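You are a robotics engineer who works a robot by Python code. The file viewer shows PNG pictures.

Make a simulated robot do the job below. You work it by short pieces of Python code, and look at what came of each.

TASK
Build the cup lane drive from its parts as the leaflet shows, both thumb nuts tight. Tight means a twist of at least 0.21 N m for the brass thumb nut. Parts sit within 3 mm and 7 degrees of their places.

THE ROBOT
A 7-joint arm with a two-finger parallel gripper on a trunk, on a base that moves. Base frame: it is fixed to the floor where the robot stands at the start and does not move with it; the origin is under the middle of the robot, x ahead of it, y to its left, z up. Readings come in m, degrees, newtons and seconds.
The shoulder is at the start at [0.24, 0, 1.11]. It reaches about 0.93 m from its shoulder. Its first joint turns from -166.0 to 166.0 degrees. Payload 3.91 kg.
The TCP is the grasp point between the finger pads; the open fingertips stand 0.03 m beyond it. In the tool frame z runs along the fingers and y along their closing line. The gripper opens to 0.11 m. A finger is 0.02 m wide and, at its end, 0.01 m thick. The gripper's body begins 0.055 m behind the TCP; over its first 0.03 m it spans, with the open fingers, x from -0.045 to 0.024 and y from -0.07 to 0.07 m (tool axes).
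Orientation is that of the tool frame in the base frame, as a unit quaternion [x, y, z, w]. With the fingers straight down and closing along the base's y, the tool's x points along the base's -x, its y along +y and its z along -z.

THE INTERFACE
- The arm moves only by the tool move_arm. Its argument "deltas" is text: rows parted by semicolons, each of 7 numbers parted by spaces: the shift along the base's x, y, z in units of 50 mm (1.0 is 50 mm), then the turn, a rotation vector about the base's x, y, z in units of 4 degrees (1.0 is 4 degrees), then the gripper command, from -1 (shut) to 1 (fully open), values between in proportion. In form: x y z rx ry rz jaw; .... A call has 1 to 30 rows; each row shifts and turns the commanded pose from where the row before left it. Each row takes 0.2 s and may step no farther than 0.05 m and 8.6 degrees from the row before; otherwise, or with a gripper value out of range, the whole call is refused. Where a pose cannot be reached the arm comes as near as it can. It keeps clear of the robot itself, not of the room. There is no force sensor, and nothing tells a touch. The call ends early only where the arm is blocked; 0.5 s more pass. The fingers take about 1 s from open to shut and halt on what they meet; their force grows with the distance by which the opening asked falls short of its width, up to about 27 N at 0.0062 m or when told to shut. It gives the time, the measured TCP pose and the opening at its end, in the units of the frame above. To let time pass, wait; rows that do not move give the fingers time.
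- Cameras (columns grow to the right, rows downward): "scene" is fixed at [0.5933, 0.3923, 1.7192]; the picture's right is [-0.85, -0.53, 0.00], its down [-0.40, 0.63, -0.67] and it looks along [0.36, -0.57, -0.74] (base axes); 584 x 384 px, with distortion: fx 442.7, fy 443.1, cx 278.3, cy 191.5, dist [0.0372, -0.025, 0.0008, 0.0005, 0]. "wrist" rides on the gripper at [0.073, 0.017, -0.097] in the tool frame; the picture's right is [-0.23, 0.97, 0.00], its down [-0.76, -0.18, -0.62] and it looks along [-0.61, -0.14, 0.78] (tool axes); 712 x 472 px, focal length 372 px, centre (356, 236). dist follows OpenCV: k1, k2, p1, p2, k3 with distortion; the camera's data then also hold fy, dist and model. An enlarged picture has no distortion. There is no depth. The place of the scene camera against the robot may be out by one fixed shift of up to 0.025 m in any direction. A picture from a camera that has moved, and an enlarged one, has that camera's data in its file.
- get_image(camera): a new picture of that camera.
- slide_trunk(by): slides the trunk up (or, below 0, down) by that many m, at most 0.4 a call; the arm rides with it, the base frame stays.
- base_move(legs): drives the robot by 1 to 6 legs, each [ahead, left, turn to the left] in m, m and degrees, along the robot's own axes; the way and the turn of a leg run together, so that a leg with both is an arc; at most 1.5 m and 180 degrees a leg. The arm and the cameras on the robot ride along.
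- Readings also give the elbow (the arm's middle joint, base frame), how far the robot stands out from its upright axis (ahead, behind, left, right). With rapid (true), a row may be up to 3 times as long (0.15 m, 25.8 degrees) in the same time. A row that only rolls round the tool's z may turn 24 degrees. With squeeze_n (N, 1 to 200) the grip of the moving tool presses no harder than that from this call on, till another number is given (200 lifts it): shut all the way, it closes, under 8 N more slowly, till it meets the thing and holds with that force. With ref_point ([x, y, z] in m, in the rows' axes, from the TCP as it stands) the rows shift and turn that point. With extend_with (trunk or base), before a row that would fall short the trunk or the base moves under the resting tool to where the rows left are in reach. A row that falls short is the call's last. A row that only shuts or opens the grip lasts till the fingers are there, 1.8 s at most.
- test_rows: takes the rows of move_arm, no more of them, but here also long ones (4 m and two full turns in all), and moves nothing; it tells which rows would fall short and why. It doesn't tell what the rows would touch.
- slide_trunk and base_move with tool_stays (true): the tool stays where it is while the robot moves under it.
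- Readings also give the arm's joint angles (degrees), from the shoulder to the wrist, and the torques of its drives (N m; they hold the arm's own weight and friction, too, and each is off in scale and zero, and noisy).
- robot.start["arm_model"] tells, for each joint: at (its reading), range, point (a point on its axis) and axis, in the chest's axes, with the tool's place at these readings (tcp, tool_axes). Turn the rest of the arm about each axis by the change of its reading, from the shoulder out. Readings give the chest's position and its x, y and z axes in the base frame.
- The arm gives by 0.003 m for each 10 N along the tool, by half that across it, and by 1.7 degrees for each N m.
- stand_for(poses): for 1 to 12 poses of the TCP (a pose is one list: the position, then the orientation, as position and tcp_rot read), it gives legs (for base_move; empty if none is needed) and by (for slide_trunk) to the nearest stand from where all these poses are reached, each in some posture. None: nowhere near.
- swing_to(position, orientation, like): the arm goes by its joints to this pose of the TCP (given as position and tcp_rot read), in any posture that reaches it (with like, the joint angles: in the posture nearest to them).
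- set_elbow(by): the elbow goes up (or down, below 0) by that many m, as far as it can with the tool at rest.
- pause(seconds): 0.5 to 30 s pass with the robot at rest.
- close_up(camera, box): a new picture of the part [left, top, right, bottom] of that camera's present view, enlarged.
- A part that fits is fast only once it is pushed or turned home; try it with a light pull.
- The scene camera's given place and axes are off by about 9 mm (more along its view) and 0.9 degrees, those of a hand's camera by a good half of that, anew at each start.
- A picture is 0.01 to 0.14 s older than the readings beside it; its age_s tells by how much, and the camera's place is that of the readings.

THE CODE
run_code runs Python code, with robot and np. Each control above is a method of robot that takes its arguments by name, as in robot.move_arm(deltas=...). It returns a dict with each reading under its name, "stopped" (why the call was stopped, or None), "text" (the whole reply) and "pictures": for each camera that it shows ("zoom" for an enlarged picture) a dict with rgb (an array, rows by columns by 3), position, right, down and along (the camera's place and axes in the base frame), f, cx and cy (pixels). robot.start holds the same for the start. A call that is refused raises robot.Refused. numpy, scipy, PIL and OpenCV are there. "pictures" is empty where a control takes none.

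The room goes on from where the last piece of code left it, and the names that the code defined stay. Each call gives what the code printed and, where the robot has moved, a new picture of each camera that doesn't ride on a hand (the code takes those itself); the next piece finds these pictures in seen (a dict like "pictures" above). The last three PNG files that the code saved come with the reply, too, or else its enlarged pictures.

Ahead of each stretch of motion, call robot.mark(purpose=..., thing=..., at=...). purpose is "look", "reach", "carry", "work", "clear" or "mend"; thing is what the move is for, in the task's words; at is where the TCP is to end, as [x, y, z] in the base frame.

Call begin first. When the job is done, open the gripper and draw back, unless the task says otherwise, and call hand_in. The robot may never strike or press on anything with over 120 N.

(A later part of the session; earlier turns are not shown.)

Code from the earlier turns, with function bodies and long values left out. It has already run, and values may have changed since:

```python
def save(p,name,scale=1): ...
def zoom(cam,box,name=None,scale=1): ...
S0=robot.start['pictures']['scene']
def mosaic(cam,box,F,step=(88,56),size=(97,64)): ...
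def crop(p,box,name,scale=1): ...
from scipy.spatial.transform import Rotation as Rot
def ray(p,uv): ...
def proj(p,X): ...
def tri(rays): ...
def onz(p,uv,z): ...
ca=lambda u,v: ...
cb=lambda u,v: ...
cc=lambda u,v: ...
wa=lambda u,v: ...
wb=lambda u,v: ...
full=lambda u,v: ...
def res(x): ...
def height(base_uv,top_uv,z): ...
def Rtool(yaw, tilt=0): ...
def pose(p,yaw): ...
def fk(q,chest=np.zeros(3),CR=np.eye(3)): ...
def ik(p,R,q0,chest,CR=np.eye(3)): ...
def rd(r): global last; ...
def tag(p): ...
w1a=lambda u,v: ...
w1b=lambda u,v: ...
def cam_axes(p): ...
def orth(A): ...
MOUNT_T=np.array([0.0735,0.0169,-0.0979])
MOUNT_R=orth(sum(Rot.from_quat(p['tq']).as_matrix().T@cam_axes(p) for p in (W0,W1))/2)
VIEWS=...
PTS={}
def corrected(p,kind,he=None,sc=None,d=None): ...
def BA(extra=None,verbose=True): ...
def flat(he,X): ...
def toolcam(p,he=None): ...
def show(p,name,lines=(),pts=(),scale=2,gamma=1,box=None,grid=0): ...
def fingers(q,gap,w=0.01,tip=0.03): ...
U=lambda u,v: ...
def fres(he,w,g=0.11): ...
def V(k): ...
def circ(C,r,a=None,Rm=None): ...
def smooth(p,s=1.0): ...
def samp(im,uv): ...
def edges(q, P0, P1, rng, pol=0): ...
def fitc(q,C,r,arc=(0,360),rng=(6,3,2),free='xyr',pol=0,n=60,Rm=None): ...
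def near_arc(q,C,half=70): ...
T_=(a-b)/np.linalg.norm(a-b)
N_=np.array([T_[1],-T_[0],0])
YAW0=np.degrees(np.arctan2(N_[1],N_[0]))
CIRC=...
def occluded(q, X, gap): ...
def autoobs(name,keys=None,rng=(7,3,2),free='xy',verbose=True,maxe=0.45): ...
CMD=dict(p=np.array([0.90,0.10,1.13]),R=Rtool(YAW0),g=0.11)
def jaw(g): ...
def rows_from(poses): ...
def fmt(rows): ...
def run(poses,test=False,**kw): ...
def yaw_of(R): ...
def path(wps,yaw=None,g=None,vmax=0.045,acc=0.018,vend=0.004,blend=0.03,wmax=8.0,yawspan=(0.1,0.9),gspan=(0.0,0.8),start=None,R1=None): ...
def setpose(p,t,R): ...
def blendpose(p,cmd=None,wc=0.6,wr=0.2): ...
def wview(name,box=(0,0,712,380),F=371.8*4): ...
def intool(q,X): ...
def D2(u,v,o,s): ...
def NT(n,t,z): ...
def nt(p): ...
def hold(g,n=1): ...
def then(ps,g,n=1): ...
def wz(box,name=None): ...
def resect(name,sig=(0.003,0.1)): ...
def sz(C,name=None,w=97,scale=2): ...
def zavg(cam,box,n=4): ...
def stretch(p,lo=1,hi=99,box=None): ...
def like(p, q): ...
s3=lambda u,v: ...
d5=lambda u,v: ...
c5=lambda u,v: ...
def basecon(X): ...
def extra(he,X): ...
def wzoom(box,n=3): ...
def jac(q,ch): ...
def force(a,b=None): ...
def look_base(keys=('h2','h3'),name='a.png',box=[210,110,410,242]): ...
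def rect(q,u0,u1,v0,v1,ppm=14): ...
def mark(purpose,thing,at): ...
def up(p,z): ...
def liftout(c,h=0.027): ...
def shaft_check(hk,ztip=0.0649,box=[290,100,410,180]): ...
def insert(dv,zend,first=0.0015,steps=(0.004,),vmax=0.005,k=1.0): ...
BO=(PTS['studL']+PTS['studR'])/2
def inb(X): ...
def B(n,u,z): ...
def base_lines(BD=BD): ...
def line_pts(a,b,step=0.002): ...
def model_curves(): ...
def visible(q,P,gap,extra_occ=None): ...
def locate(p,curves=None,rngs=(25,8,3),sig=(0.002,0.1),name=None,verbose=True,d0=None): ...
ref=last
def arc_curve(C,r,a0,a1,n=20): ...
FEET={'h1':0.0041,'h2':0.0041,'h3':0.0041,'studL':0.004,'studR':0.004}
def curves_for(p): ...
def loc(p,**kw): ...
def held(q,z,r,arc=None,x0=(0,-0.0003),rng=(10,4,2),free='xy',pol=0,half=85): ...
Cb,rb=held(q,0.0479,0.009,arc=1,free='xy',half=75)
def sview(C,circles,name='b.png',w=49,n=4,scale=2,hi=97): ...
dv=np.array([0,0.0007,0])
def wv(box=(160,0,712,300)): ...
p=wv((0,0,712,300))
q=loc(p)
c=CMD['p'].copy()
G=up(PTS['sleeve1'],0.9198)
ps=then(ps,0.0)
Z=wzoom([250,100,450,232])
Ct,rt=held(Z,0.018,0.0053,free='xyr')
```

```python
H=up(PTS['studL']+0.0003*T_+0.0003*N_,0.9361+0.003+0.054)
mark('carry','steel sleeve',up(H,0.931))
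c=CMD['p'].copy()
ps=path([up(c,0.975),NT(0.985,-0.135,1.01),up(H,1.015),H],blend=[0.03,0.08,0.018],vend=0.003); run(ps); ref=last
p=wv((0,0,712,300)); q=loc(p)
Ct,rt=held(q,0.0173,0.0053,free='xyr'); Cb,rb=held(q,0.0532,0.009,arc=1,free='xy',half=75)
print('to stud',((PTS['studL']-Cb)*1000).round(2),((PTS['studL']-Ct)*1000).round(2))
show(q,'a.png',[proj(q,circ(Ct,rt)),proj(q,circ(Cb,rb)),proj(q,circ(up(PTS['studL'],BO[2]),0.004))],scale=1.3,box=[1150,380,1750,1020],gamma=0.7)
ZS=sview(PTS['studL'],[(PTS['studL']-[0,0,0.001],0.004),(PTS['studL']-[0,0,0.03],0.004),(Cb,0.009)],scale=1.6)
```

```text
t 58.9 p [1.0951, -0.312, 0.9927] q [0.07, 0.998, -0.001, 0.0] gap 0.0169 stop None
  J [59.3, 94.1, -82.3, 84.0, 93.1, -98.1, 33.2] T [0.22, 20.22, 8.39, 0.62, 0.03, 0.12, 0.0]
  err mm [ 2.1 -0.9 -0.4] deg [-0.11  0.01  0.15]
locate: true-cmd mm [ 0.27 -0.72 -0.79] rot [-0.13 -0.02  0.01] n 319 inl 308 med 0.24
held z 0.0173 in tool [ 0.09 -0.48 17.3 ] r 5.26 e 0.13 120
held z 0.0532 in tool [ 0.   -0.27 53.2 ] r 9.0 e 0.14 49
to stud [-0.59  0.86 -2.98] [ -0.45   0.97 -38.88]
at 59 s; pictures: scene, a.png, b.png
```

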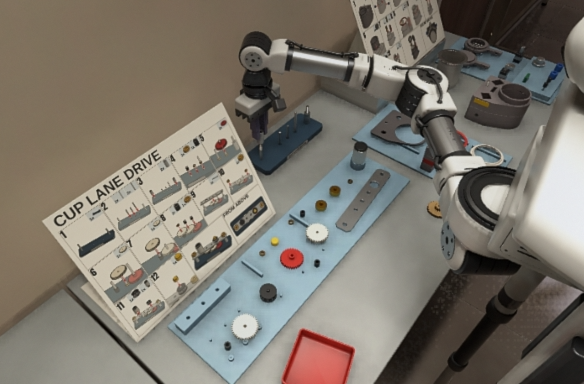

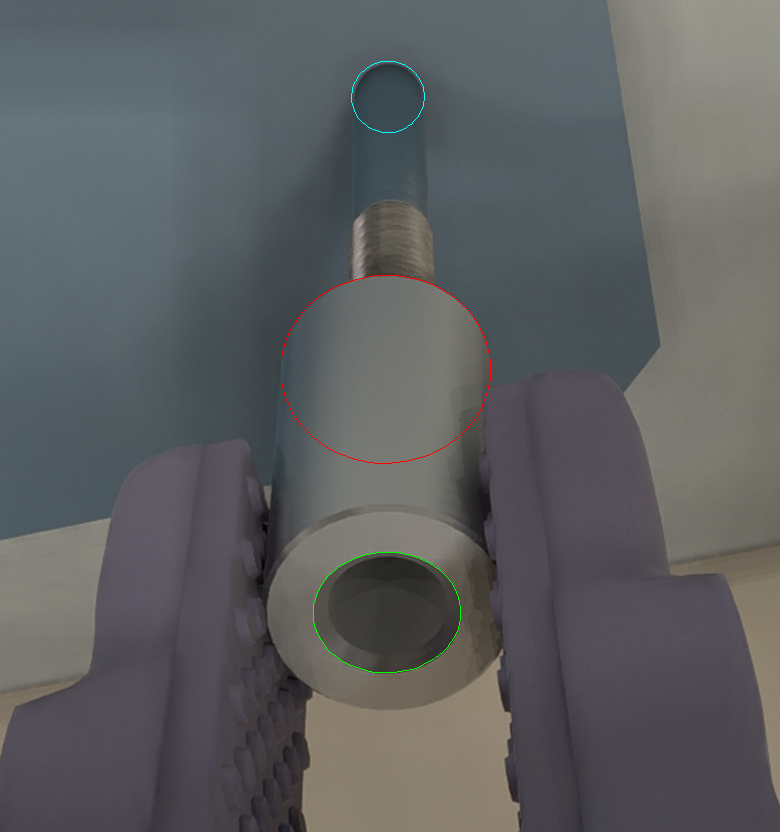

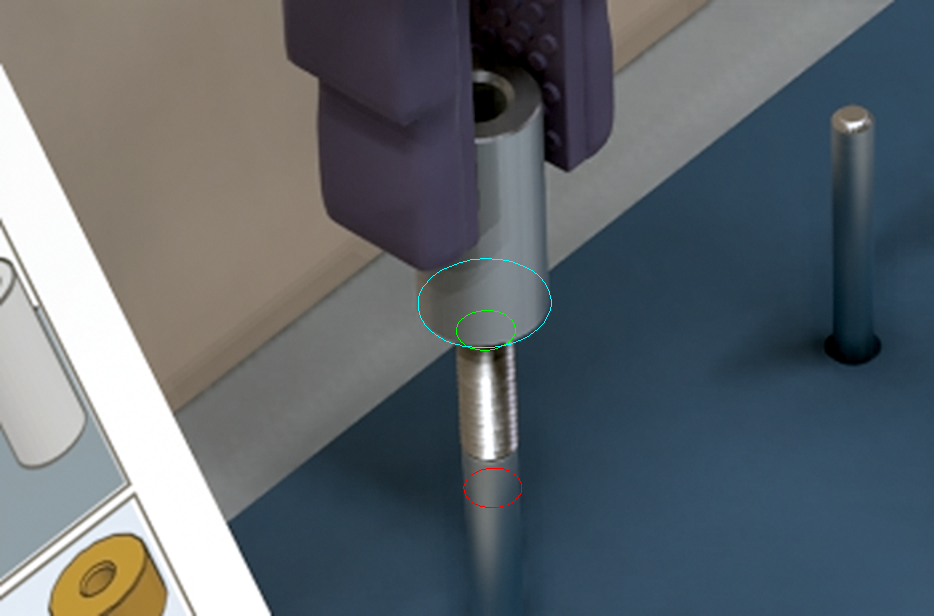

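```python
dv=np.array([-0.00055,0.0009,0])
ps=insert(dv,0.9310,vmax=0.014,k=0.85); run(ps); force(ref)
p=wv((0,0,712,300)); q=loc(p)
Ct,rt=held(q,0.0173,0.0053,free='xyr',rng=(5,2)); print('sleeve top above base',inb(Ct)*1000)
ZS=sview(up(PTS['studL'],0.90),[(up(PTS['studL'],BO[2]),0.009),(PTS['studL']-[0,0,0.001],0.004)],scale=1.4)
```

```text
t 61.1 p [1.0932, -0.3114, 0.9321] q [0.07, 0.998, -0.001, 0.0] gap 0.0169 stop None
  J [60.0, 90.0, -86.3, 85.8, 89.5, -93.7, 33.8] T [0.24, 19.22, 8.31, 0.61, -0.05, 0.11, -0.01]
  err mm [ 0.7 -1.1  1.1] deg [-0.11  0.01  0.15]
  force on hand (n,t,z) [-0.2  0.   1.4] dT [ 0.02 -1.   -0.08 -0.01 -0.08 -0.01 -0.01]
locate: true-cmd mm [-0.19 -0.44  0.3 ] rot [-0.12 -0.04  0.01] n 246 inl 246 med 0.18
held z 0.0173 in tool [ 0.07 -0.47 17.3 ] r 5.27 e 0.22 103
sleeve top above base [-0.4436 99.8255 36.2586]
at 61 s; pictures: scene, b.png
```

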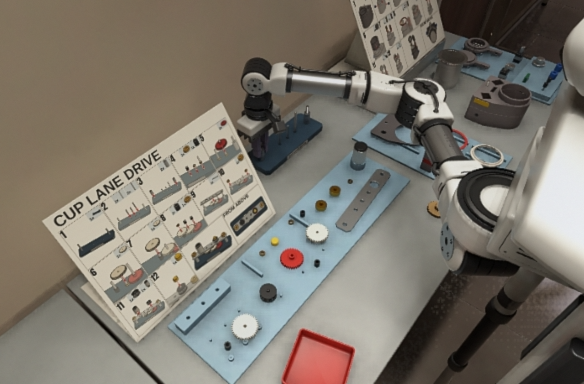

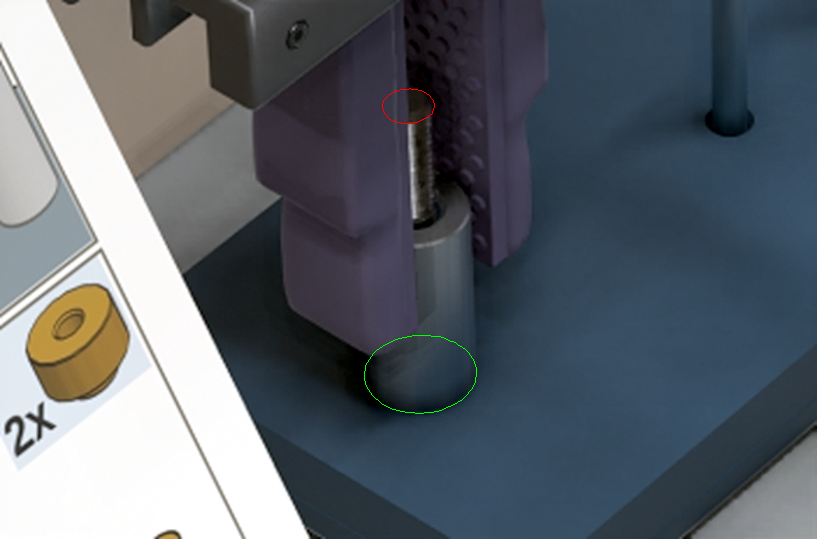

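```python
tq=toolcam(VIEWS['W3']['p'])
for uv,x in (((1085,440),0.008),((1100,527),0.0095),((1132,531),0.0095),((1160,630),0.0095),((1186,700),0.0095),((1210,800),0.0095),((1232,808),0.0125),((772,580),0.0095),((735,605),0.0095),((668,860),0.0095),((630,880),0.0125)):
    o,dd=ray(tq,d5(*uv)); X=o+dd*(x-o[0])/dd[0]; print('thick',round((abs(X[1])-0.011)*1000,1),'from tip',round((0.03-X[2])*1000,1))
c=CMD['p'].copy()
mark('clear','steel sleeve',up(c,0.98))
run(hold(0.028))
G=up(PTS['black2'],0.9005)
mark('reach','black spacer',G)
ps=path([up(c,0.995),NT(0.98,-0.12,0.99),up(G,0.96),G],blend=[0.022,0.08,0.04],g=0.022,gspan=(0.3,0.7))
ps=then(ps,0.0); print(len(ps)); run(ps)
Z=wzoom([290,120,430,212]); Ct,rt=held(Z,0.0205,0.0042,free='xyr')
show(stretch(Z,0.5,90),'a.png',[proj(Z,circ(Ct,rt))],scale=1.5)
```

```text
thick 11.4 from tip 2.9
thick 10.4 from tip 27.0
thick 13.9 from tip 29.0
thick 13.9 from tip 47.6
thick 14.4 from tip 58.2
thick 13.9 from tip 70.5
thick 15.0 from tip 74.0
thick 9.9 from tip 25.1
thick 14.3 from tip 29.0
thick 14.6 from tip 68.3
thick 16.1 from tip 72.5
t 61.9 p [1.0934, -0.3103, 0.9293] q [0.07, 0.998, -0.001, 0.0] gap 0.0282 stop None
  J [60.0, 89.9, -86.4, 85.8, 89.4, -93.6, 33.8] T [-0.17, 19.96, 8.45, 0.51, 0.06, 0.07, -0.04]
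  err mm [ 0.9  0.  -1.7] deg [-0.11  0.01  0.15]
14
t 64.8 p [0.8132, -0.1065, 0.9289] q [0.071, 0.997, 0.001, -0.004] gap 0.0225 stop None
  J [66.5, 92.3, -84.6, 146.6, 96.2, -91.0, 88.3] T [0.33, 11.94, 5.79, -0.69, -0.02, 0.12, -0.08]
  err mm [ 2.4 -0.5 28.4] deg [0.15 0.45 0.03]
held z 0.0205 in tool [ 0.34 -0.72 20.5 ] r 3.93 e 0.0 2
at 65 s; pictures: scene, a.png
```

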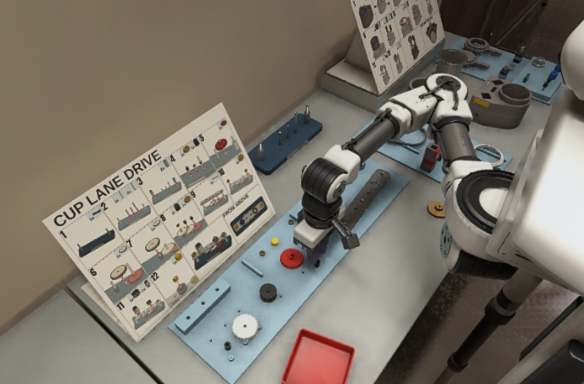

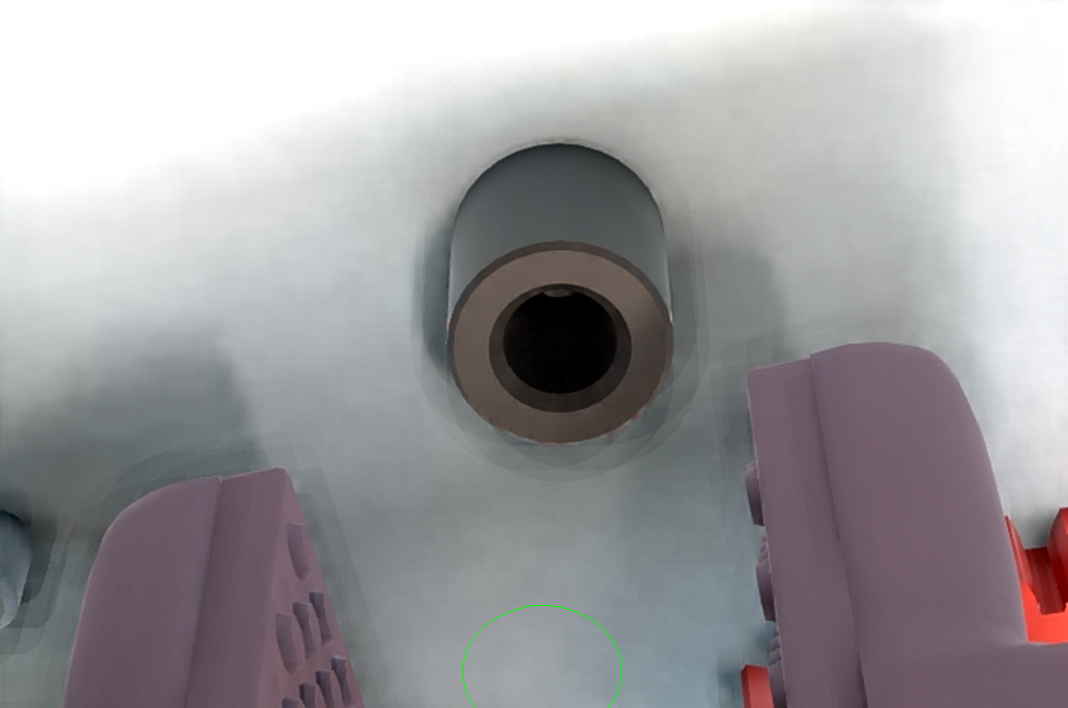

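```python
print(last['text'])
for i,x in enumerate(ps[-6:]): print(len(ps)-6+i+1,x[0])
qn=np.array(last['joint angles']); ch=np.array(last['chest position'])
for dz in (0,0.03,0.05):
    for dn in (0,0.003,0.005):
        qq,e=ik(up(PTS['black2']+dn*N_,0.9005),Rtool(YAW0),qn,ch+[0,0,dz]); print(dz,dn,qq.round(1),round(e,2))
```

```text
clock: 64.8
position: [0.8132, -0.1065, 0.9289]
tcp_rot: [0.071, 0.997, 0.001, -0.004]
finger_gap: 0.0225
joint angles: [66.5, 92.3, -84.6, 146.6, 96.2, -91.0, 88.3]
joint torques: [0.33, 11.94, 5.79, -0.69, -0.02, 0.12, -0.08]
elbow: [0.7174, -0.4547, 1.1266]
out of reach, approached as far as the arm can: row 12 (row 12: joint 4 at its end (1 is at the shoulder); short by 0.02 m and 0.0 degrees)
joints allow a turn about the tool's z of: [80.0, -260.0]
trunk travel left (down, up): [-0.626, 0.056]
robot x, y, heading: [0.3043, -0.1401, -0.2]
stands out: [0.557, 0.34, 0.34, 0.376]
chest position: [0.4429, -0.1387, 1.1069]
chest axes: [[1.0, -0.0015, 0.0], [0.0015, 1.0, 0.0], [0.0, 0.0, 1.0]]
9 [ 0.8469 -0.1446  0.9676]
10 [ 0.8207 -0.1166  0.9557]
11 [ 0.8113 -0.1065  0.9295]
12 [ 0.8108 -0.106   0.9097]
13 [ 0.8108 -0.106   0.9005]
14 [ 0.8108 -0.106   0.9005]
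0 0 [ 66.5  91.1 -90.6 147.   90.3 -88.8  88.6] 1.55
0 0.003 [ 66.7  90.6 -90.5 146.9  89.9 -89.2  88.4] 0.0
0 0.005 [ 66.6  90.6 -90.5 146.6  89.9 -89.2  88.1] 0.0
0.03 0 [ 66.6  89.  -96.6 147.   83.9 -87.3  88.8] 0.33
0.03 0.003 [ 66.5  88.8 -96.5 146.6  83.9 -87.4  88.4] 0.0
0.03 0.005 [ 66.5  88.8 -96.4 146.3  84.  -87.4  88.2] 0.0
0.05 0 [  66.5   87.6 -100.5  146.6   79.9  -86.3   88.8] 0.0
0.05 0.003 [  66.4   87.6 -100.4  146.1   80.   -86.2   88.4] 0.0
0.05 0.005 [  66.4   87.6 -100.3  145.8   80.1  -86.2   88.1] 0.0
at 65 s; pictures: none, as the robot has not moved
```

```python
def run(poses,test=False,**kw):
    out=None
    for i in range(0,len(poses),30):
        ch=poses[i:i+30]; txt=fmt(rows_from(ch))
        tt=robot.test_rows(deltas=txt)['text']
        if test or 'every row is in reach' not in tt:
            print('TEST:',tt)
            if test: return
            raise RuntimeError('not in reach')
        out=robot.move_arm(deltas=txt,**kw)
        CMD.update(p=np.array(ch[-1][0]),R=ch[-1][1],g=ch[-1][2]); rd(out)
        e=np.array(out['position'])-CMD['p']; er=np.degrees((Rot.from_quat(out['tcp_rot'])*CMD['R'].inv()).as_rotvec())
        print('  err mm',(e*1000).round(1),'deg',er.round(2),'elbow',out['elbow'])
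        if out['stopped'] or 'out of reach' in out['text'] or 'blocked' in out['text']: print(out['text']); raise RuntimeError('stopped')
    return out
r=rd(robot.slide_trunk(by=0.05,tool_stays=True)); print(r['text'])
CMD.update(p=np.array(r['position']),R=Rot.from_quat(r['tcp_rot']),g=0.022)
for dz in(-0.008,-0.028,-0.04):
    print(dz,robot.test_rows(deltas=fmt([[0,0,dz/0.05,0,0,0,jaw(0.022)]]))['text'])
```

```text
t 66.3 p [0.8132, -0.107, 0.9298] q [0.071, 0.997, 0.002, -0.004] gap 0.0225 stop None
  J [66.4, 89.1, -95.0, 146.6, 85.8, -88.0, 88.3] T [-0.06, 12.9, 6.14, 1.46, 0.16, -0.01, -0.01]
clock: 66.3
position: [0.8132, -0.107, 0.9298]
tcp_rot: [0.071, 0.997, 0.002, -0.004]
finger_gap: 0.0225
joint angles: [66.4, 89.1, -95.0, 146.6, 85.8, -88.0, 88.3]
joint torques: [-0.06, 12.9, 6.14, 1.46, 0.16, -0.01, -0.01]
elbow: [0.7204, -0.4572, 1.1475]
trunk travel left (down, up): [-0.672, 0.011]
robot x, y, heading: [0.3043, -0.1401, -0.2]
stands out: [0.558, 0.34, 0.34, 0.377]
chest position: [0.4438, -0.1386, 1.1579]
chest axes: [[1.0, -0.0015, 0.0], [0.0015, 1.0, 0.0], [0.0, 0.0, 1.0]]
-0.008 every row is in reach
-0.028 every row is in reach
-0.04 every row is in reach
at 66 s; pictures: scene
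```

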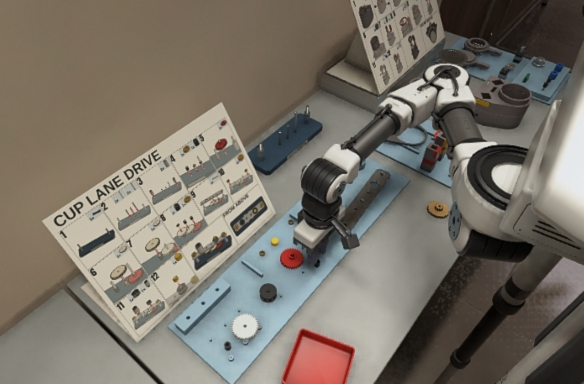

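```python
CMD.update(p=np.array([0.8132,-0.1068,0.9294]))
run([(CMD['p']+[0,0,-0.008],CMD['R'],0.022)])
p=tag(mosaic('wrist',[160,0,712,300],371.8*4,step=(160,100),size=(178,118))); smooth(p); blendpose(p,(CMD['p'],CMD['R'])); VIEWS['W9']=dict(p=p,kind='wrist',obs={},px=1.0,sig=(0.001,0.12))
o,A=p['raw']; Rc=A@MOUNT_R.T; print('camtcp',o-Rc@MOUNT_T,np.degrees((Rot.from_matrix(Rc)*Rtool(YAW0).inv()).as_rotvec()),np.degrees((Rot.from_quat(last['tcp_rot'])*Rtool(YAW0).inv()).as_rotvec()))
q=V('W9'); LN=autoobs('W9',free='xyr',rng=(14,5,2))
C,rr,e,n=fitc(q,PTS['black2'],0.0041,rng=(12,4,2)); print(C,rr,e,intool(q,C)*1000)
show(q,'a.png',LN+[proj(q,circ(C,rr))],scale=0.7)
```

```text
t 66.8 p [0.8142, -0.1085, 0.9209] q [0.071, 0.997, 0.002, -0.003] gap 0.0225 stop None
  J [66.4, 88.6, -96.4, 146.4, 84.3, -87.6, 88.3] T [-0.12, 12.55, 6.39, 1.46, 0.12, 0.08, -0.07]
  err mm [ 1.  -1.7 -0.5] deg [-0.01 -0.11 -0.  ] elbow [0.7206, -0.457, 1.1439]
camtcp [ 0.8136 -0.109   0.9208] [ 0.0231  0.4488 -0.1083] [0.2532 0.3267 0.0281]
black2 [-0.28 -0.1 ] 6.1 0.19 52 
[ 0.8106 -0.1061  0.8791] 0.00406743455540748 0.13157072929994718 [ 2.8115  1.0014 42.0709]
at 67 s; pictures: scene, a.png
```

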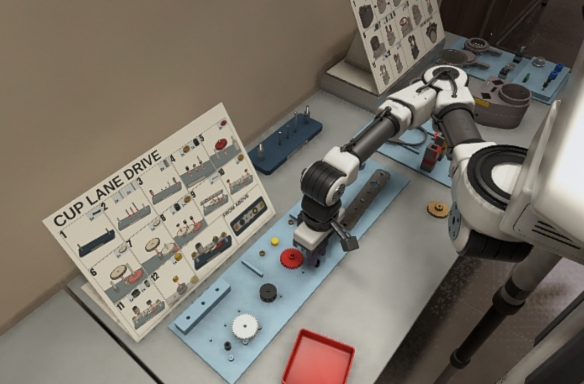

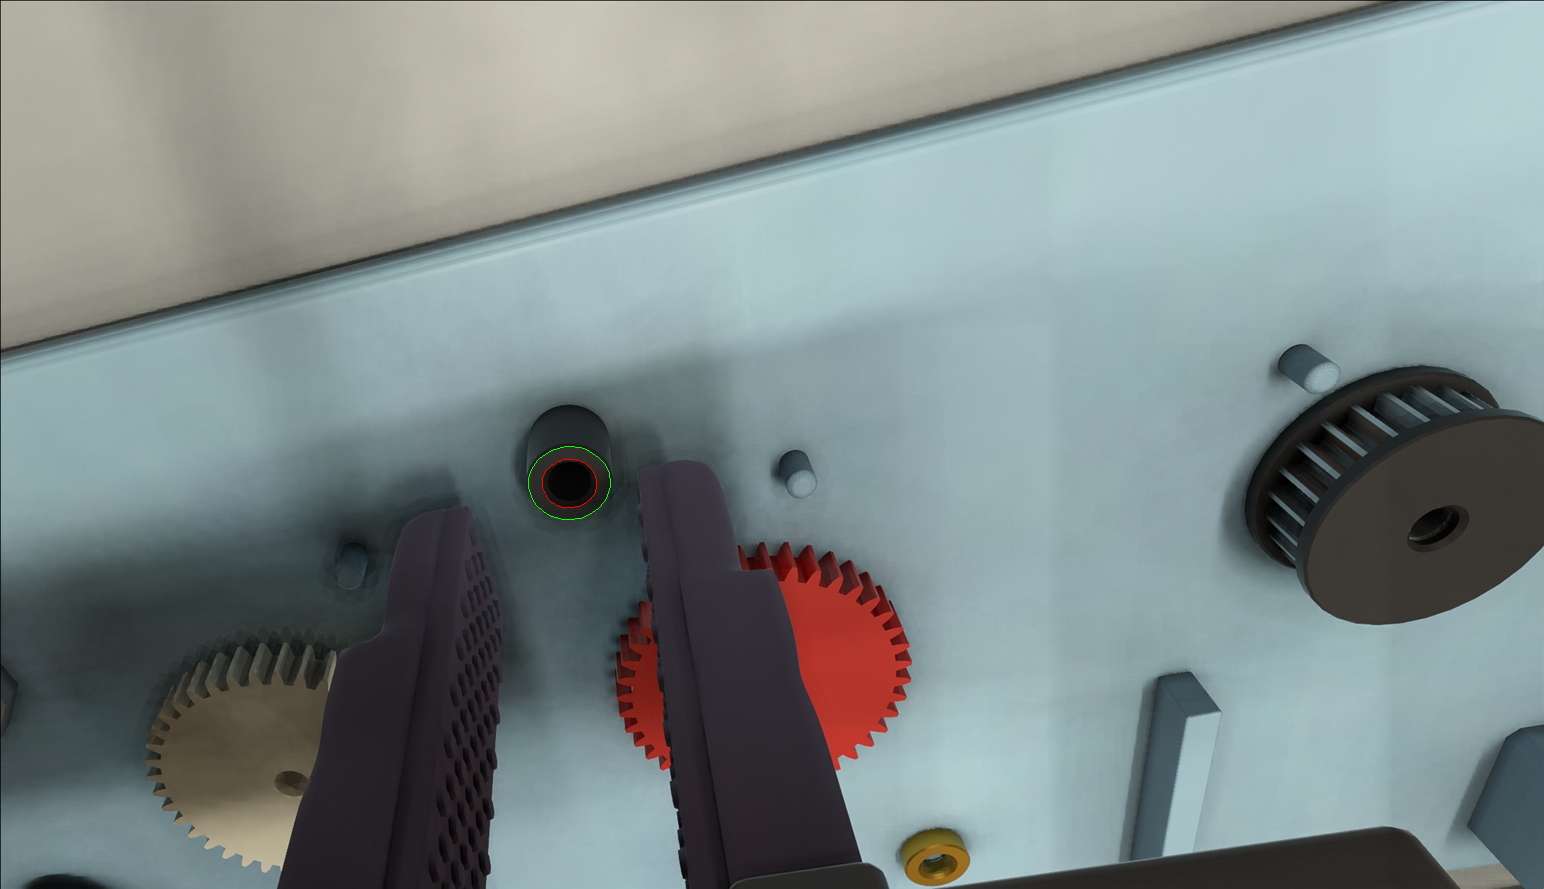

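```python
CMD.update(p=np.array([0.8134,-0.1073,0.9212]),R=Rot.from_rotvec(np.radians([0.2,0.44,-0.05]))*Rtool(YAW0))
G=up(PTS['black2']+0.001*N_+0.0003*T_,0.9005)
ps=then(path([G],R1=Rtool(YAW0),g=0.020),0.0); run(ps)
TOP={'h1':BO[2]+0.044,'h2':BO[2]+0.044,'h3':BO[2]+0.070}
H=up(PTS['h1']+0.001*N_+0.0007*T_,TOP['h1']+0.003+0.035)
mark('carry','black spacer',up(H,0.913))
c=CMD['p'].copy()
ps=path([up(c,0.95),up(H,0.995),H],blend=[0.035,0.03],vend=0.003); run(ps); ref=last
FEET.pop('studL');FEET.pop('studR')
p=wv((0,0,712,300)); q=loc(p)
Z=like(zavg('wrist',[300,110,420,190],3),q)
Ct,rt=held(Z,0.0214,0.0041,free='xyr',x0=(0.001,-0.0003)); Cb,rb=held(Z,0.0346,0.0062,arc=1,free='xy',half=75,x0=(0.001,-0.0003))
show(stretch(Z,0.5,90),'a.png',[proj(Z,circ(Ct,rt)),proj(Z,circ(Cb,rb)),proj(Z,circ(up(PTS['h1'],BO[2]),0.0041)),proj(Z,circ(up(PTS['h1'],TOP['h1']-0.012),0.003))],scale=1.6)
print('to shaft',((up(PTS['h1'],TOP['h1'])-Cb)*1000).round(2))
ZS=sview(up(PTS['h1'],TOP['h1']),[(up(PTS['h1'],TOP['h1']-0.001),0.003),(up(PTS['h1'],TOP['h1']-0.02),0.003),(Cb,0.0062)],scale=1.6)
```

```text
t 68.0 p [0.8113, -0.1066, 0.9006] q [0.071, 0.997, -0.002, 0.003] gap 0.0112 stop None
  J [66.1, 87.3, -100.5, 146.6, 79.4, -86.5, 89.2] T [-0.29, 12.53, 6.0, 1.66, 0.11, 0.13, -0.04]
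  err mm [-0.5 -0.8  0.1] deg [-0.25 -0.33  0.03] elbow [0.7212, -0.456, 1.1319]
t 71.0 p [1.0821, -0.3898, 0.9594] q [0.071, 0.997, -0.002, 0.003] gap 0.0112 stop None
  J [65.3, 89.8, -88.9, 81.1, 89.4, -90.8, 23.9] T [-0.34, 20.14, 8.52, 0.64, 0.03, 0.13, -0.05]
  err mm [-0.9 -1.5 -0.3] deg [-0.25 -0.33  0.03] elbow [0.726, -0.4545, 1.1589]
locate: true-cmd mm [-1.09 -0.28  0.18] rot [-0.09 -0.25 -0.02] n 300 inl 292 med 0.21
numpy/_core/fromnumeric.py:3860: RuntimeWarning: Mean of empty slice.
  return _methods._mean(a, axis=axis, dtype=dtype,
numpy/_core/_methods.py:144: RuntimeWarning: invalid value encountered in scalar divide
  ret = ret.dtype.type(ret / rcount)
held z 0.0214 in tool [ 1.  -0.3 21.4] r 4.1 e nan 0
held z 0.0346 in tool [ 4.32 -1.9  34.59] r 6.2 e 0.59 11
to shaft [ 4.4   1.05 -3.58]
at 71 s; pictures: scene, a.png, b.png
```

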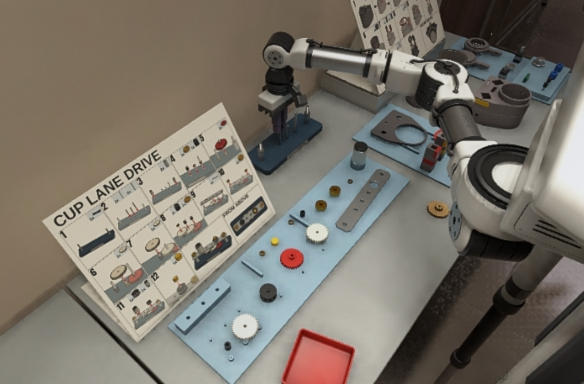

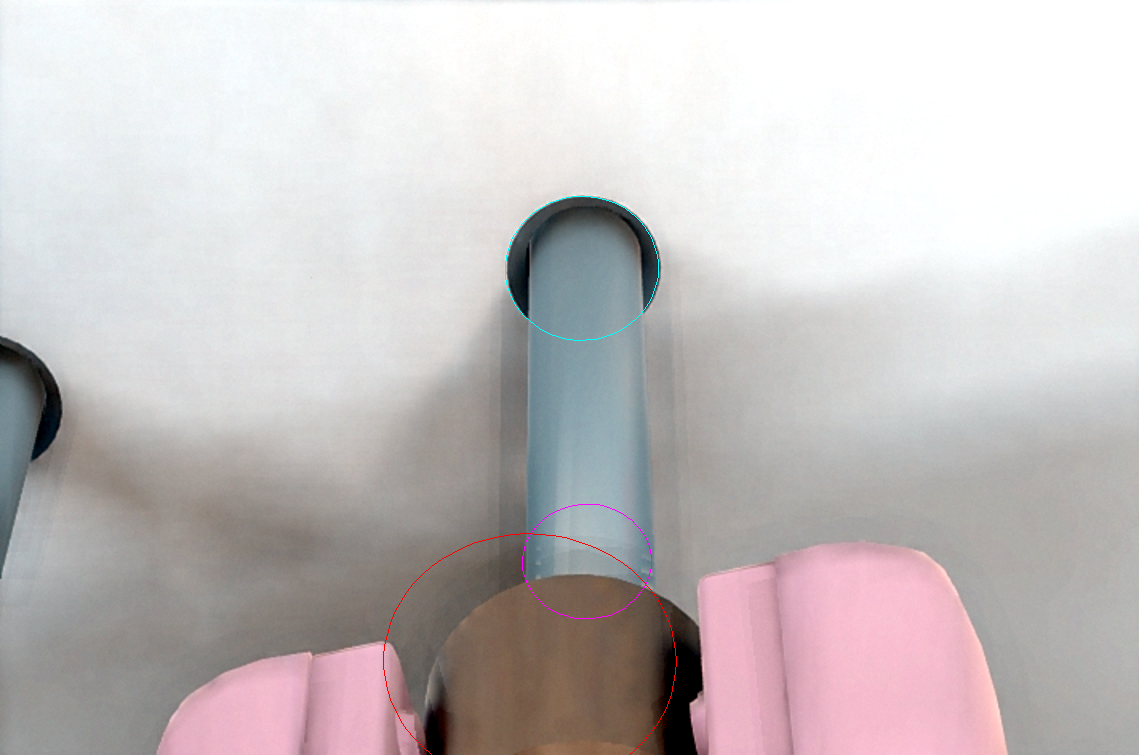

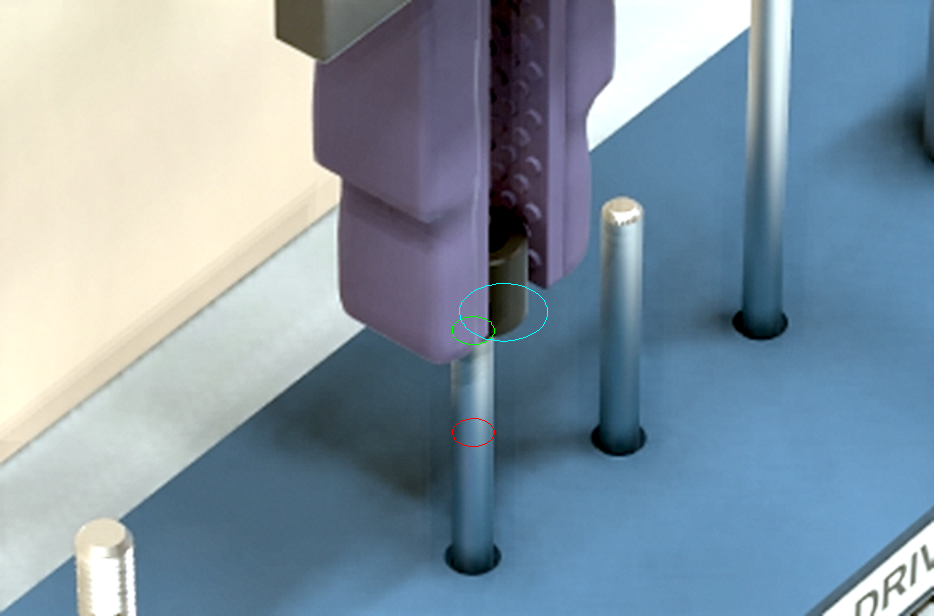

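```python
def coarse(q,X0,r,arc=(0,360),span=0.003,step=0.0002,pol=0):
    im=smooth(q); a=np.radians(np.linspace(arc[0],arc[1],48)); best=(-1,None)
    g=np.arange(-span,span+1e-9,step); O=np.array([[x,y,0] for x in g for y in g])
    dr=1.3*np.linalg.norm(X0-q['position'])/q['f']*1.5
    A=samp(im,proj(q,circ(X0,r+dr,a)[None]+O[:,None])); Bb=samp(im,proj(q,circ(X0,r-dr,a)[None]+O[:,None]))
    m=np.linalg.norm(A-Bb,axis=2)
    if pol: m=m*(np.sign((A-Bb).sum(2))==pol)
    sc=np.sqrt(np.minimum(m,0.5)).mean(1); return X0+O[sc.argmax()]
def held(q,z,r,arc=None,x0=(0,-0.0003),rng=(5,3,2),free='xy',pol=0,half=85,span=0.003):
    X0=q['t']+q['Rt']@[x0[0],x0[1],z]; A=(0,360) if arc is None else near_arc(q,X0,half)
    X0=coarse(q,X0,r,A,span=span,pol=pol)
    C,rr,e,n=fitc(q,X0,r,arc=A,rng=rng,free=free,n=120,pol=pol)
    print('held z',z,'in tool',(intool(q,C)*1000).round(2),'r',round(rr*1000,2),'e',round(e,2),n); return C,rr
HB=[300,145,420,225]
Z=like(zavg('wrist',HB,3),q)
Ct,rt=held(Z,0.0214,0.0041,free='xyr'); Cb,rb=held(Z,0.0346,0.0062,arc=1,half=70)
show(stretch(Z,0.5,90),'a.png',[proj(Z,circ(Ct,rt)),proj(Z,circ(Cb,rb)),proj(Z,circ(up(PTS['h1'],TOP['h1']-0.012),0.003))],scale=1.6)
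print('to shaft',((up(PTS['h1'],TOP['h1'])-Cb)*1000).round(2))
ZS=sview(up(PTS['h1'],TOP['h1']),[(up(PTS['h1'],TOP['h1']-0.001),0.003),(up(PTS['h1'],TOP['h1']-0.02),0.003),(Cb,0.0062),(Ct,0.0062)],scale=1.6)
```

```text
held z 0.0214 in tool [ 1.5  -0.39 21.39] r 4.09 e 0.16 120
held z 0.0346 in tool [ 2.09 -0.41 34.59] r 6.2 e 0.51 37
to shaft [ 1.97 -0.1  -3.58]
at 71 s; pictures: a.png, b.png
```

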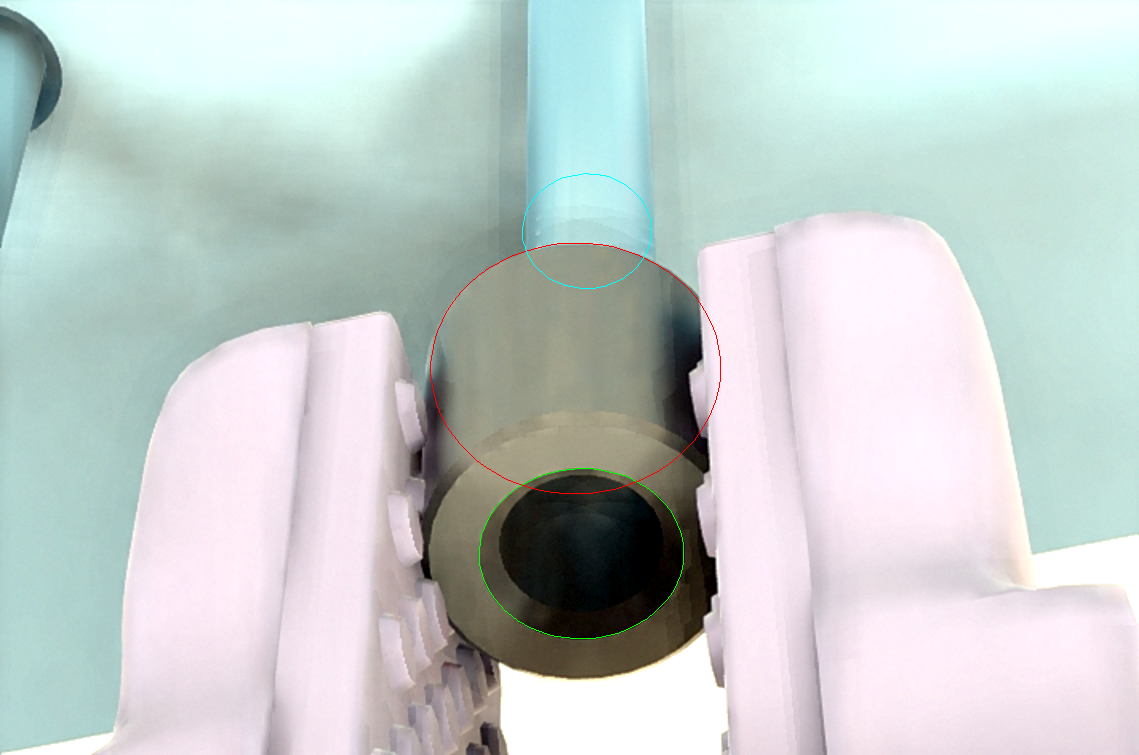

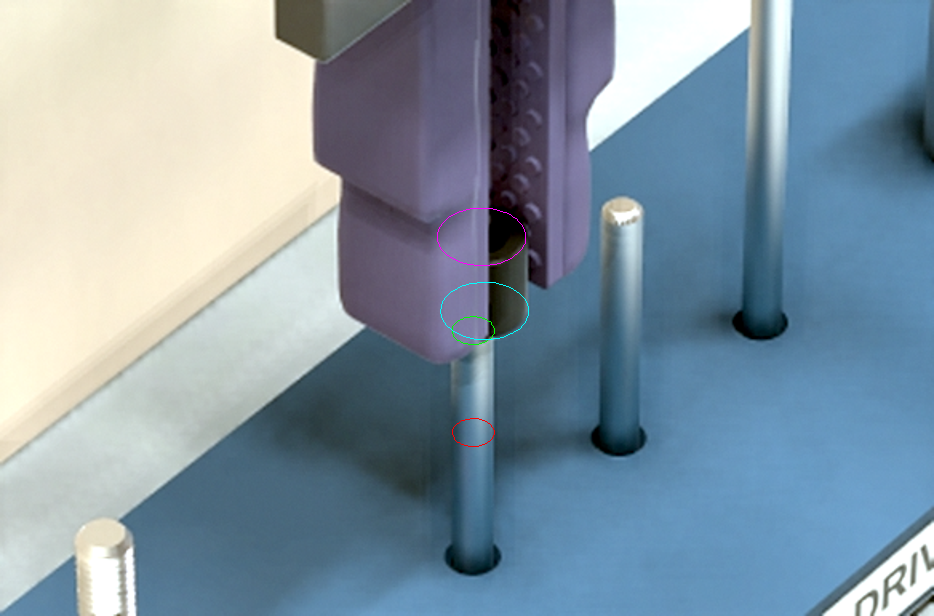

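```python
CMD['R']=Rot.from_rotvec(np.radians([-0.08,-0.22,0]))*CMD['R']
dv=np.array([0.00155,0.0001,0])
c=CMD['p']+dv
ps=[(c-[0,0,0.001],Rtool(YAW0),0.0)]+[(up(c,z),Rtool(YAW0),0.0) for z in (0.9562,0.9525,0.946,0.936,0.925,0.9175,0.914,0.9125)]
run(ps); force(ref)
def seat(zt,r,name='a.png',x0=(0,-0.0003)):
    p=wv((0,0,712,300)); q=loc(p); Z=like(zavg('wrist',HB,2),q)
    Ct,rt=held(Z,zt,r,free='xyr',x0=x0); print('top in base frame',(inb(Ct)*1000).round(2))
    show(stretch(Z,0.5,90),name,[proj(Z,circ(Ct,rt))],scale=1.2); return q
q=seat(0.0214,0.0041)
```

```text
t 73.1 p [1.0848, -0.3891, 0.9131] q [0.071, 0.997, -0.003, -0.002] gap 0.0112 stop None
  J [64.4, 87.6, -92.4, 79.9, 87.8, -87.5, 23.7] T [-0.14, 20.6, 8.48, 1.02, -0.02, 0.32, 0.01]
  err mm [ 0.2 -0.9  0.6] deg [-0.33  0.25  0.03] elbow [0.7296, -0.4505, 1.139]
  force on hand (n,t,z) [-0.6  0.  -0.3] dT [ 0.2   0.46 -0.04  0.38 -0.05  0.19  0.06]
locate: true-cmd mm [-0.04 -0.05  0.36] rot [-0.33  0.23 -0.02] n 268 inl 266 med 0.22
held z 0.0214 in tool [ 1.47 -0.39 21.41] r 4.09 e 0.2 85
top in base frame [ 0.96 22.   13.72]
at 73 s; pictures: scene, a.png
```

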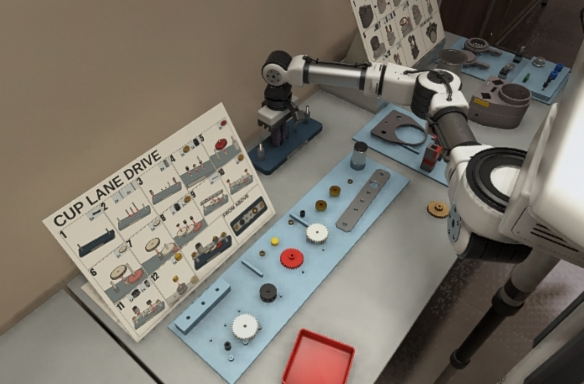

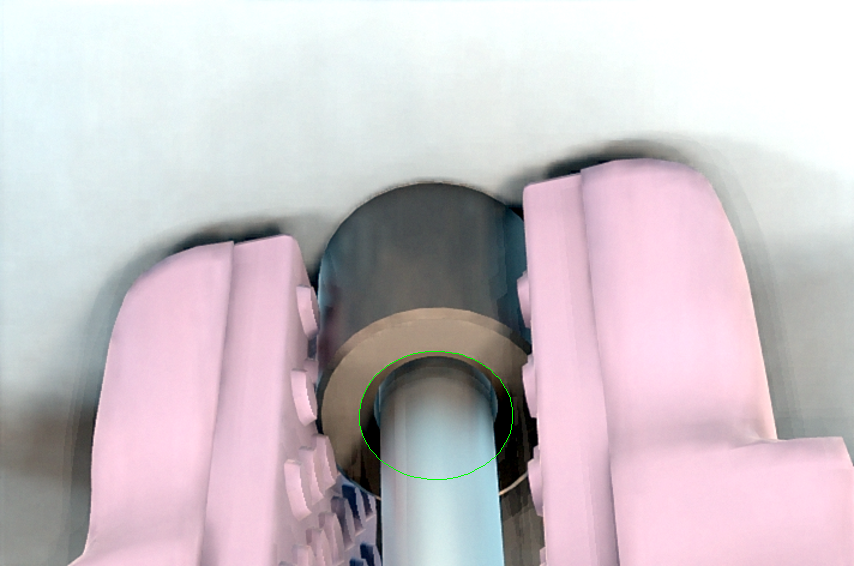

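```python
c=CMD['p'].copy()
mark('clear','black spacer',up(c,0.97))
run(hold(0.020))
G=up(PTS['washer3']+0.0003*T_,0.8968)
mark('reach','brass washer',G)
ps=path([up(c,0.975),up(G,0.95),G],blend=[0.018,0.035],g=0.021,vend=0.003); run(ps)
p=wv((160,0,712,300)); q=corrected(p,'wrist'); Z=like(zavg('wrist',HB,2),q)
zt=intool(q,PTS['washer3'])[2]; Ct,rt=held(Z,zt,0.0066,free='xyr'); Ct2,rt2=held(Z,zt,0.0041,free='xyr')
show(stretch(Z,0.5,97),'a.png',[proj(Z,circ(Ct,rt)),proj(Z,circ(Ct2,rt2))],scale=1.6)
show(q,'c.png',[proj(q,circ(PTS[k],CIRC[k])) for k in('nut2','washer3','pl_big','pl_e1','pl_h1')],scale=0.7)
ZS=sview(PTS['washer3'],[(PTS['washer3'],0.0066)],scale=1.6)
```

```text
t 73.9 p [1.0848, -0.3891, 0.9131] q [0.071, 0.997, -0.003, -0.002] gap 0.0203 stop None
  J [64.4, 87.6, -92.4, 80.0, 87.8, -87.5, 23.7] T [0.18, 20.78, 8.48, 0.52, 0.04, 0.05, -0.04]
  err mm [ 0.2 -0.9  0.6] deg [-0.33  0.25  0.03] elbow [0.7296, -0.4505, 1.139]
t 76.4 p [0.857, -0.3714, 0.8987] q [0.071, 0.997, 0.0, -0.001] gap 0.0202 stop None
  J [99.0, 86.1, -97.3, 125.1, 82.6, -86.5, 34.6] T [0.02, 13.83, 6.99, 1.23, 0.09, 0.14, -0.12]
  err mm [-1.1 -0.5  1.9] deg [0.01 0.11 0.03] elbow [0.5185, -0.4981, 1.1317]
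held z 0.02733579593921826 in tool [-0.5   0.29 27.33] r 6.78 e 0.19 117
held z 0.02733579593921826 in tool [-0.73  0.22 27.33] r 4.08 e 0.16 119
at 76 s; pictures: scene, a.png, c.png, b.png
```

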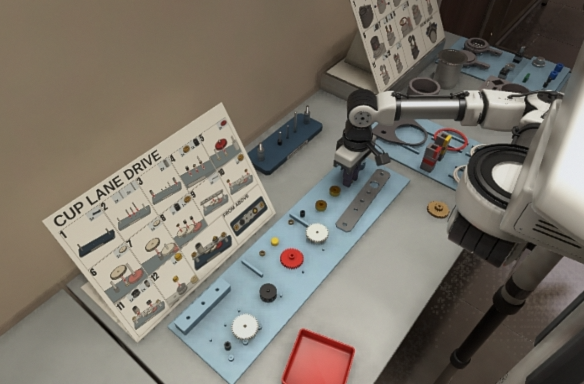

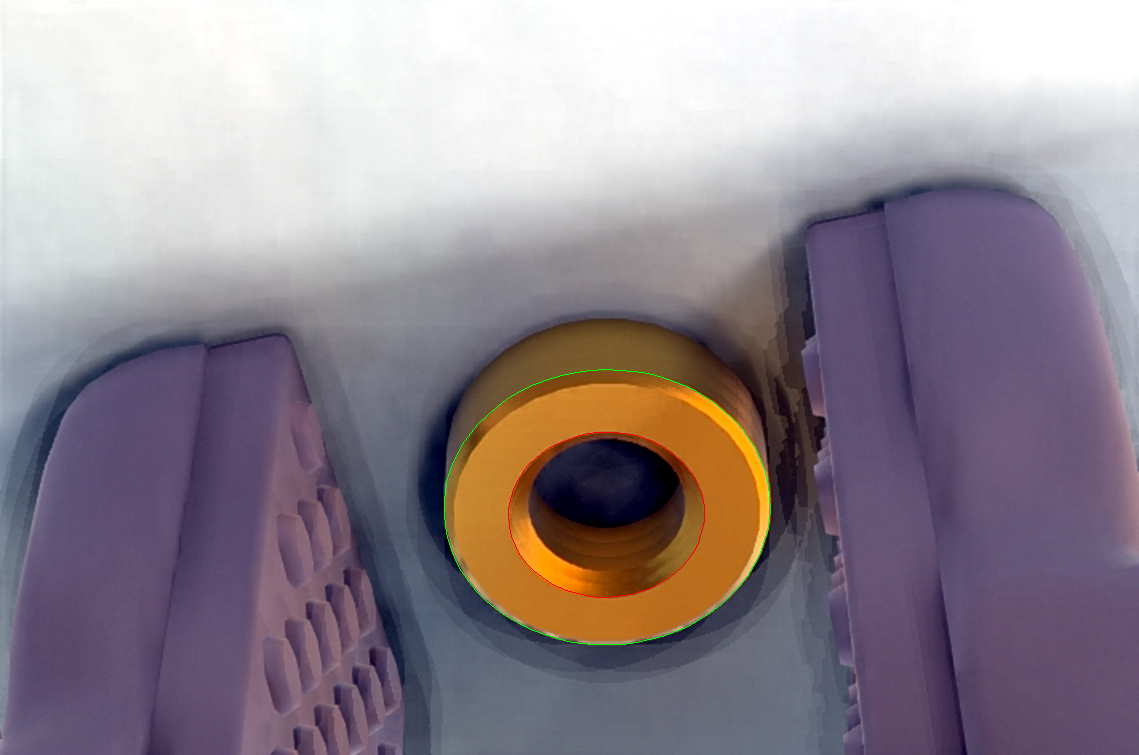

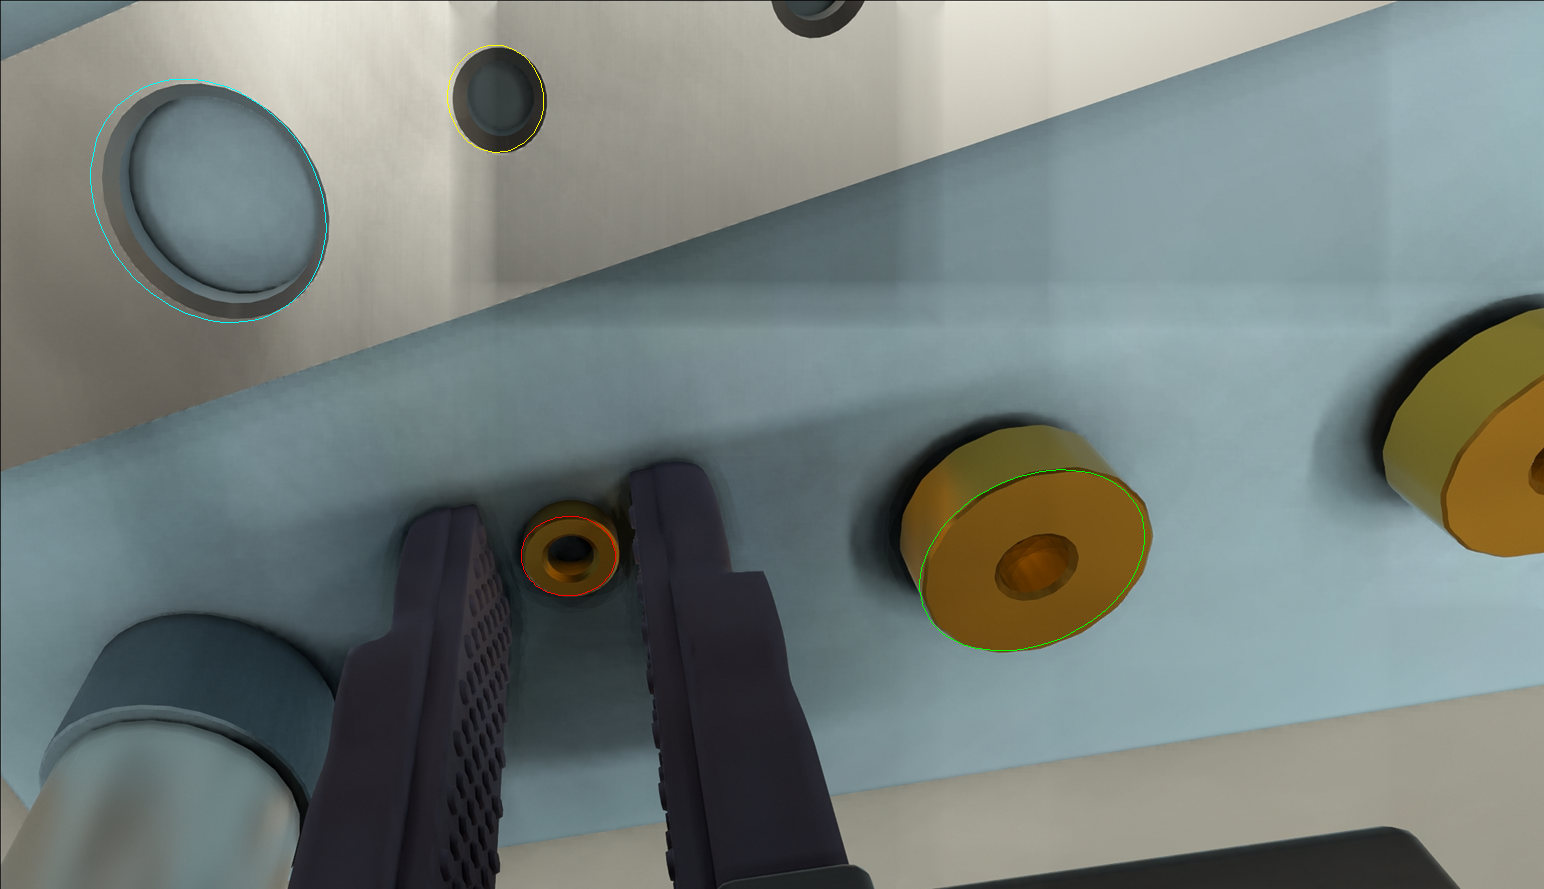

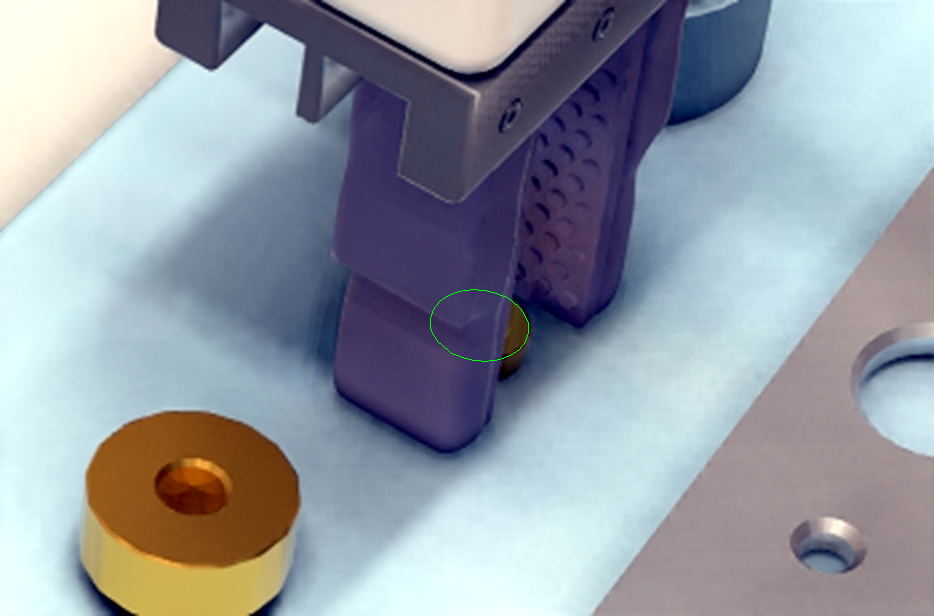

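```python
G=CMD['p']+[0.0004,0.0004,-0.0009]
run(then([(G,CMD['R'],0.021)],0.0))
Z=like(zavg('wrist',HB,2),q); Z=toolcam(Z); Z['Rt']=np.eye(3); Z['t']=np.zeros(3)
def inhand(r,z,box=HB,name='a.png',x0=(0,-0.0003),span=0.003,rt=None,n=2):
    Z=toolcam(zavg('wrist',box,n)); smooth(Z); Z['Rt']=np.eye(3); Z['t']=np.zeros(3)
    C,rr=held(Z,z,r,free='xyr',x0=x0,span=span); 
    C2=Z['position']+(C-Z['position'])*r/rr; print('  by size',(C2*1000).round(2))
    if name: show(stretch(Z,0.5,95),name,[proj(Z,circ(C,rr))],scale=1.2)
    return C,C2,Z
C,C2,Z=inhand(0.004065,0.026)
```

```text
t 77.0 p [0.8571, -0.3704, 0.8985] q [0.071, 0.997, 0.001, -0.001] gap 0.0125 stop None
  J [98.9, 86.0, -97.3, 125.1, 82.5, -86.4, 34.7] T [-0.07, 13.64, 6.17, 0.31, -0.4, 0.23, -0.05]
  err mm [-1.4  0.1  2.6] deg [0.12 0.11 0.03] elbow [0.521, -0.5013, 1.1279]
held z 0.026 in tool [ 0.25 -0.24 26.  ] r 4.03 e 0.18 111
  by size [-0.37 -0.37 26.97]
at 77 s; pictures: scene, a.png
```

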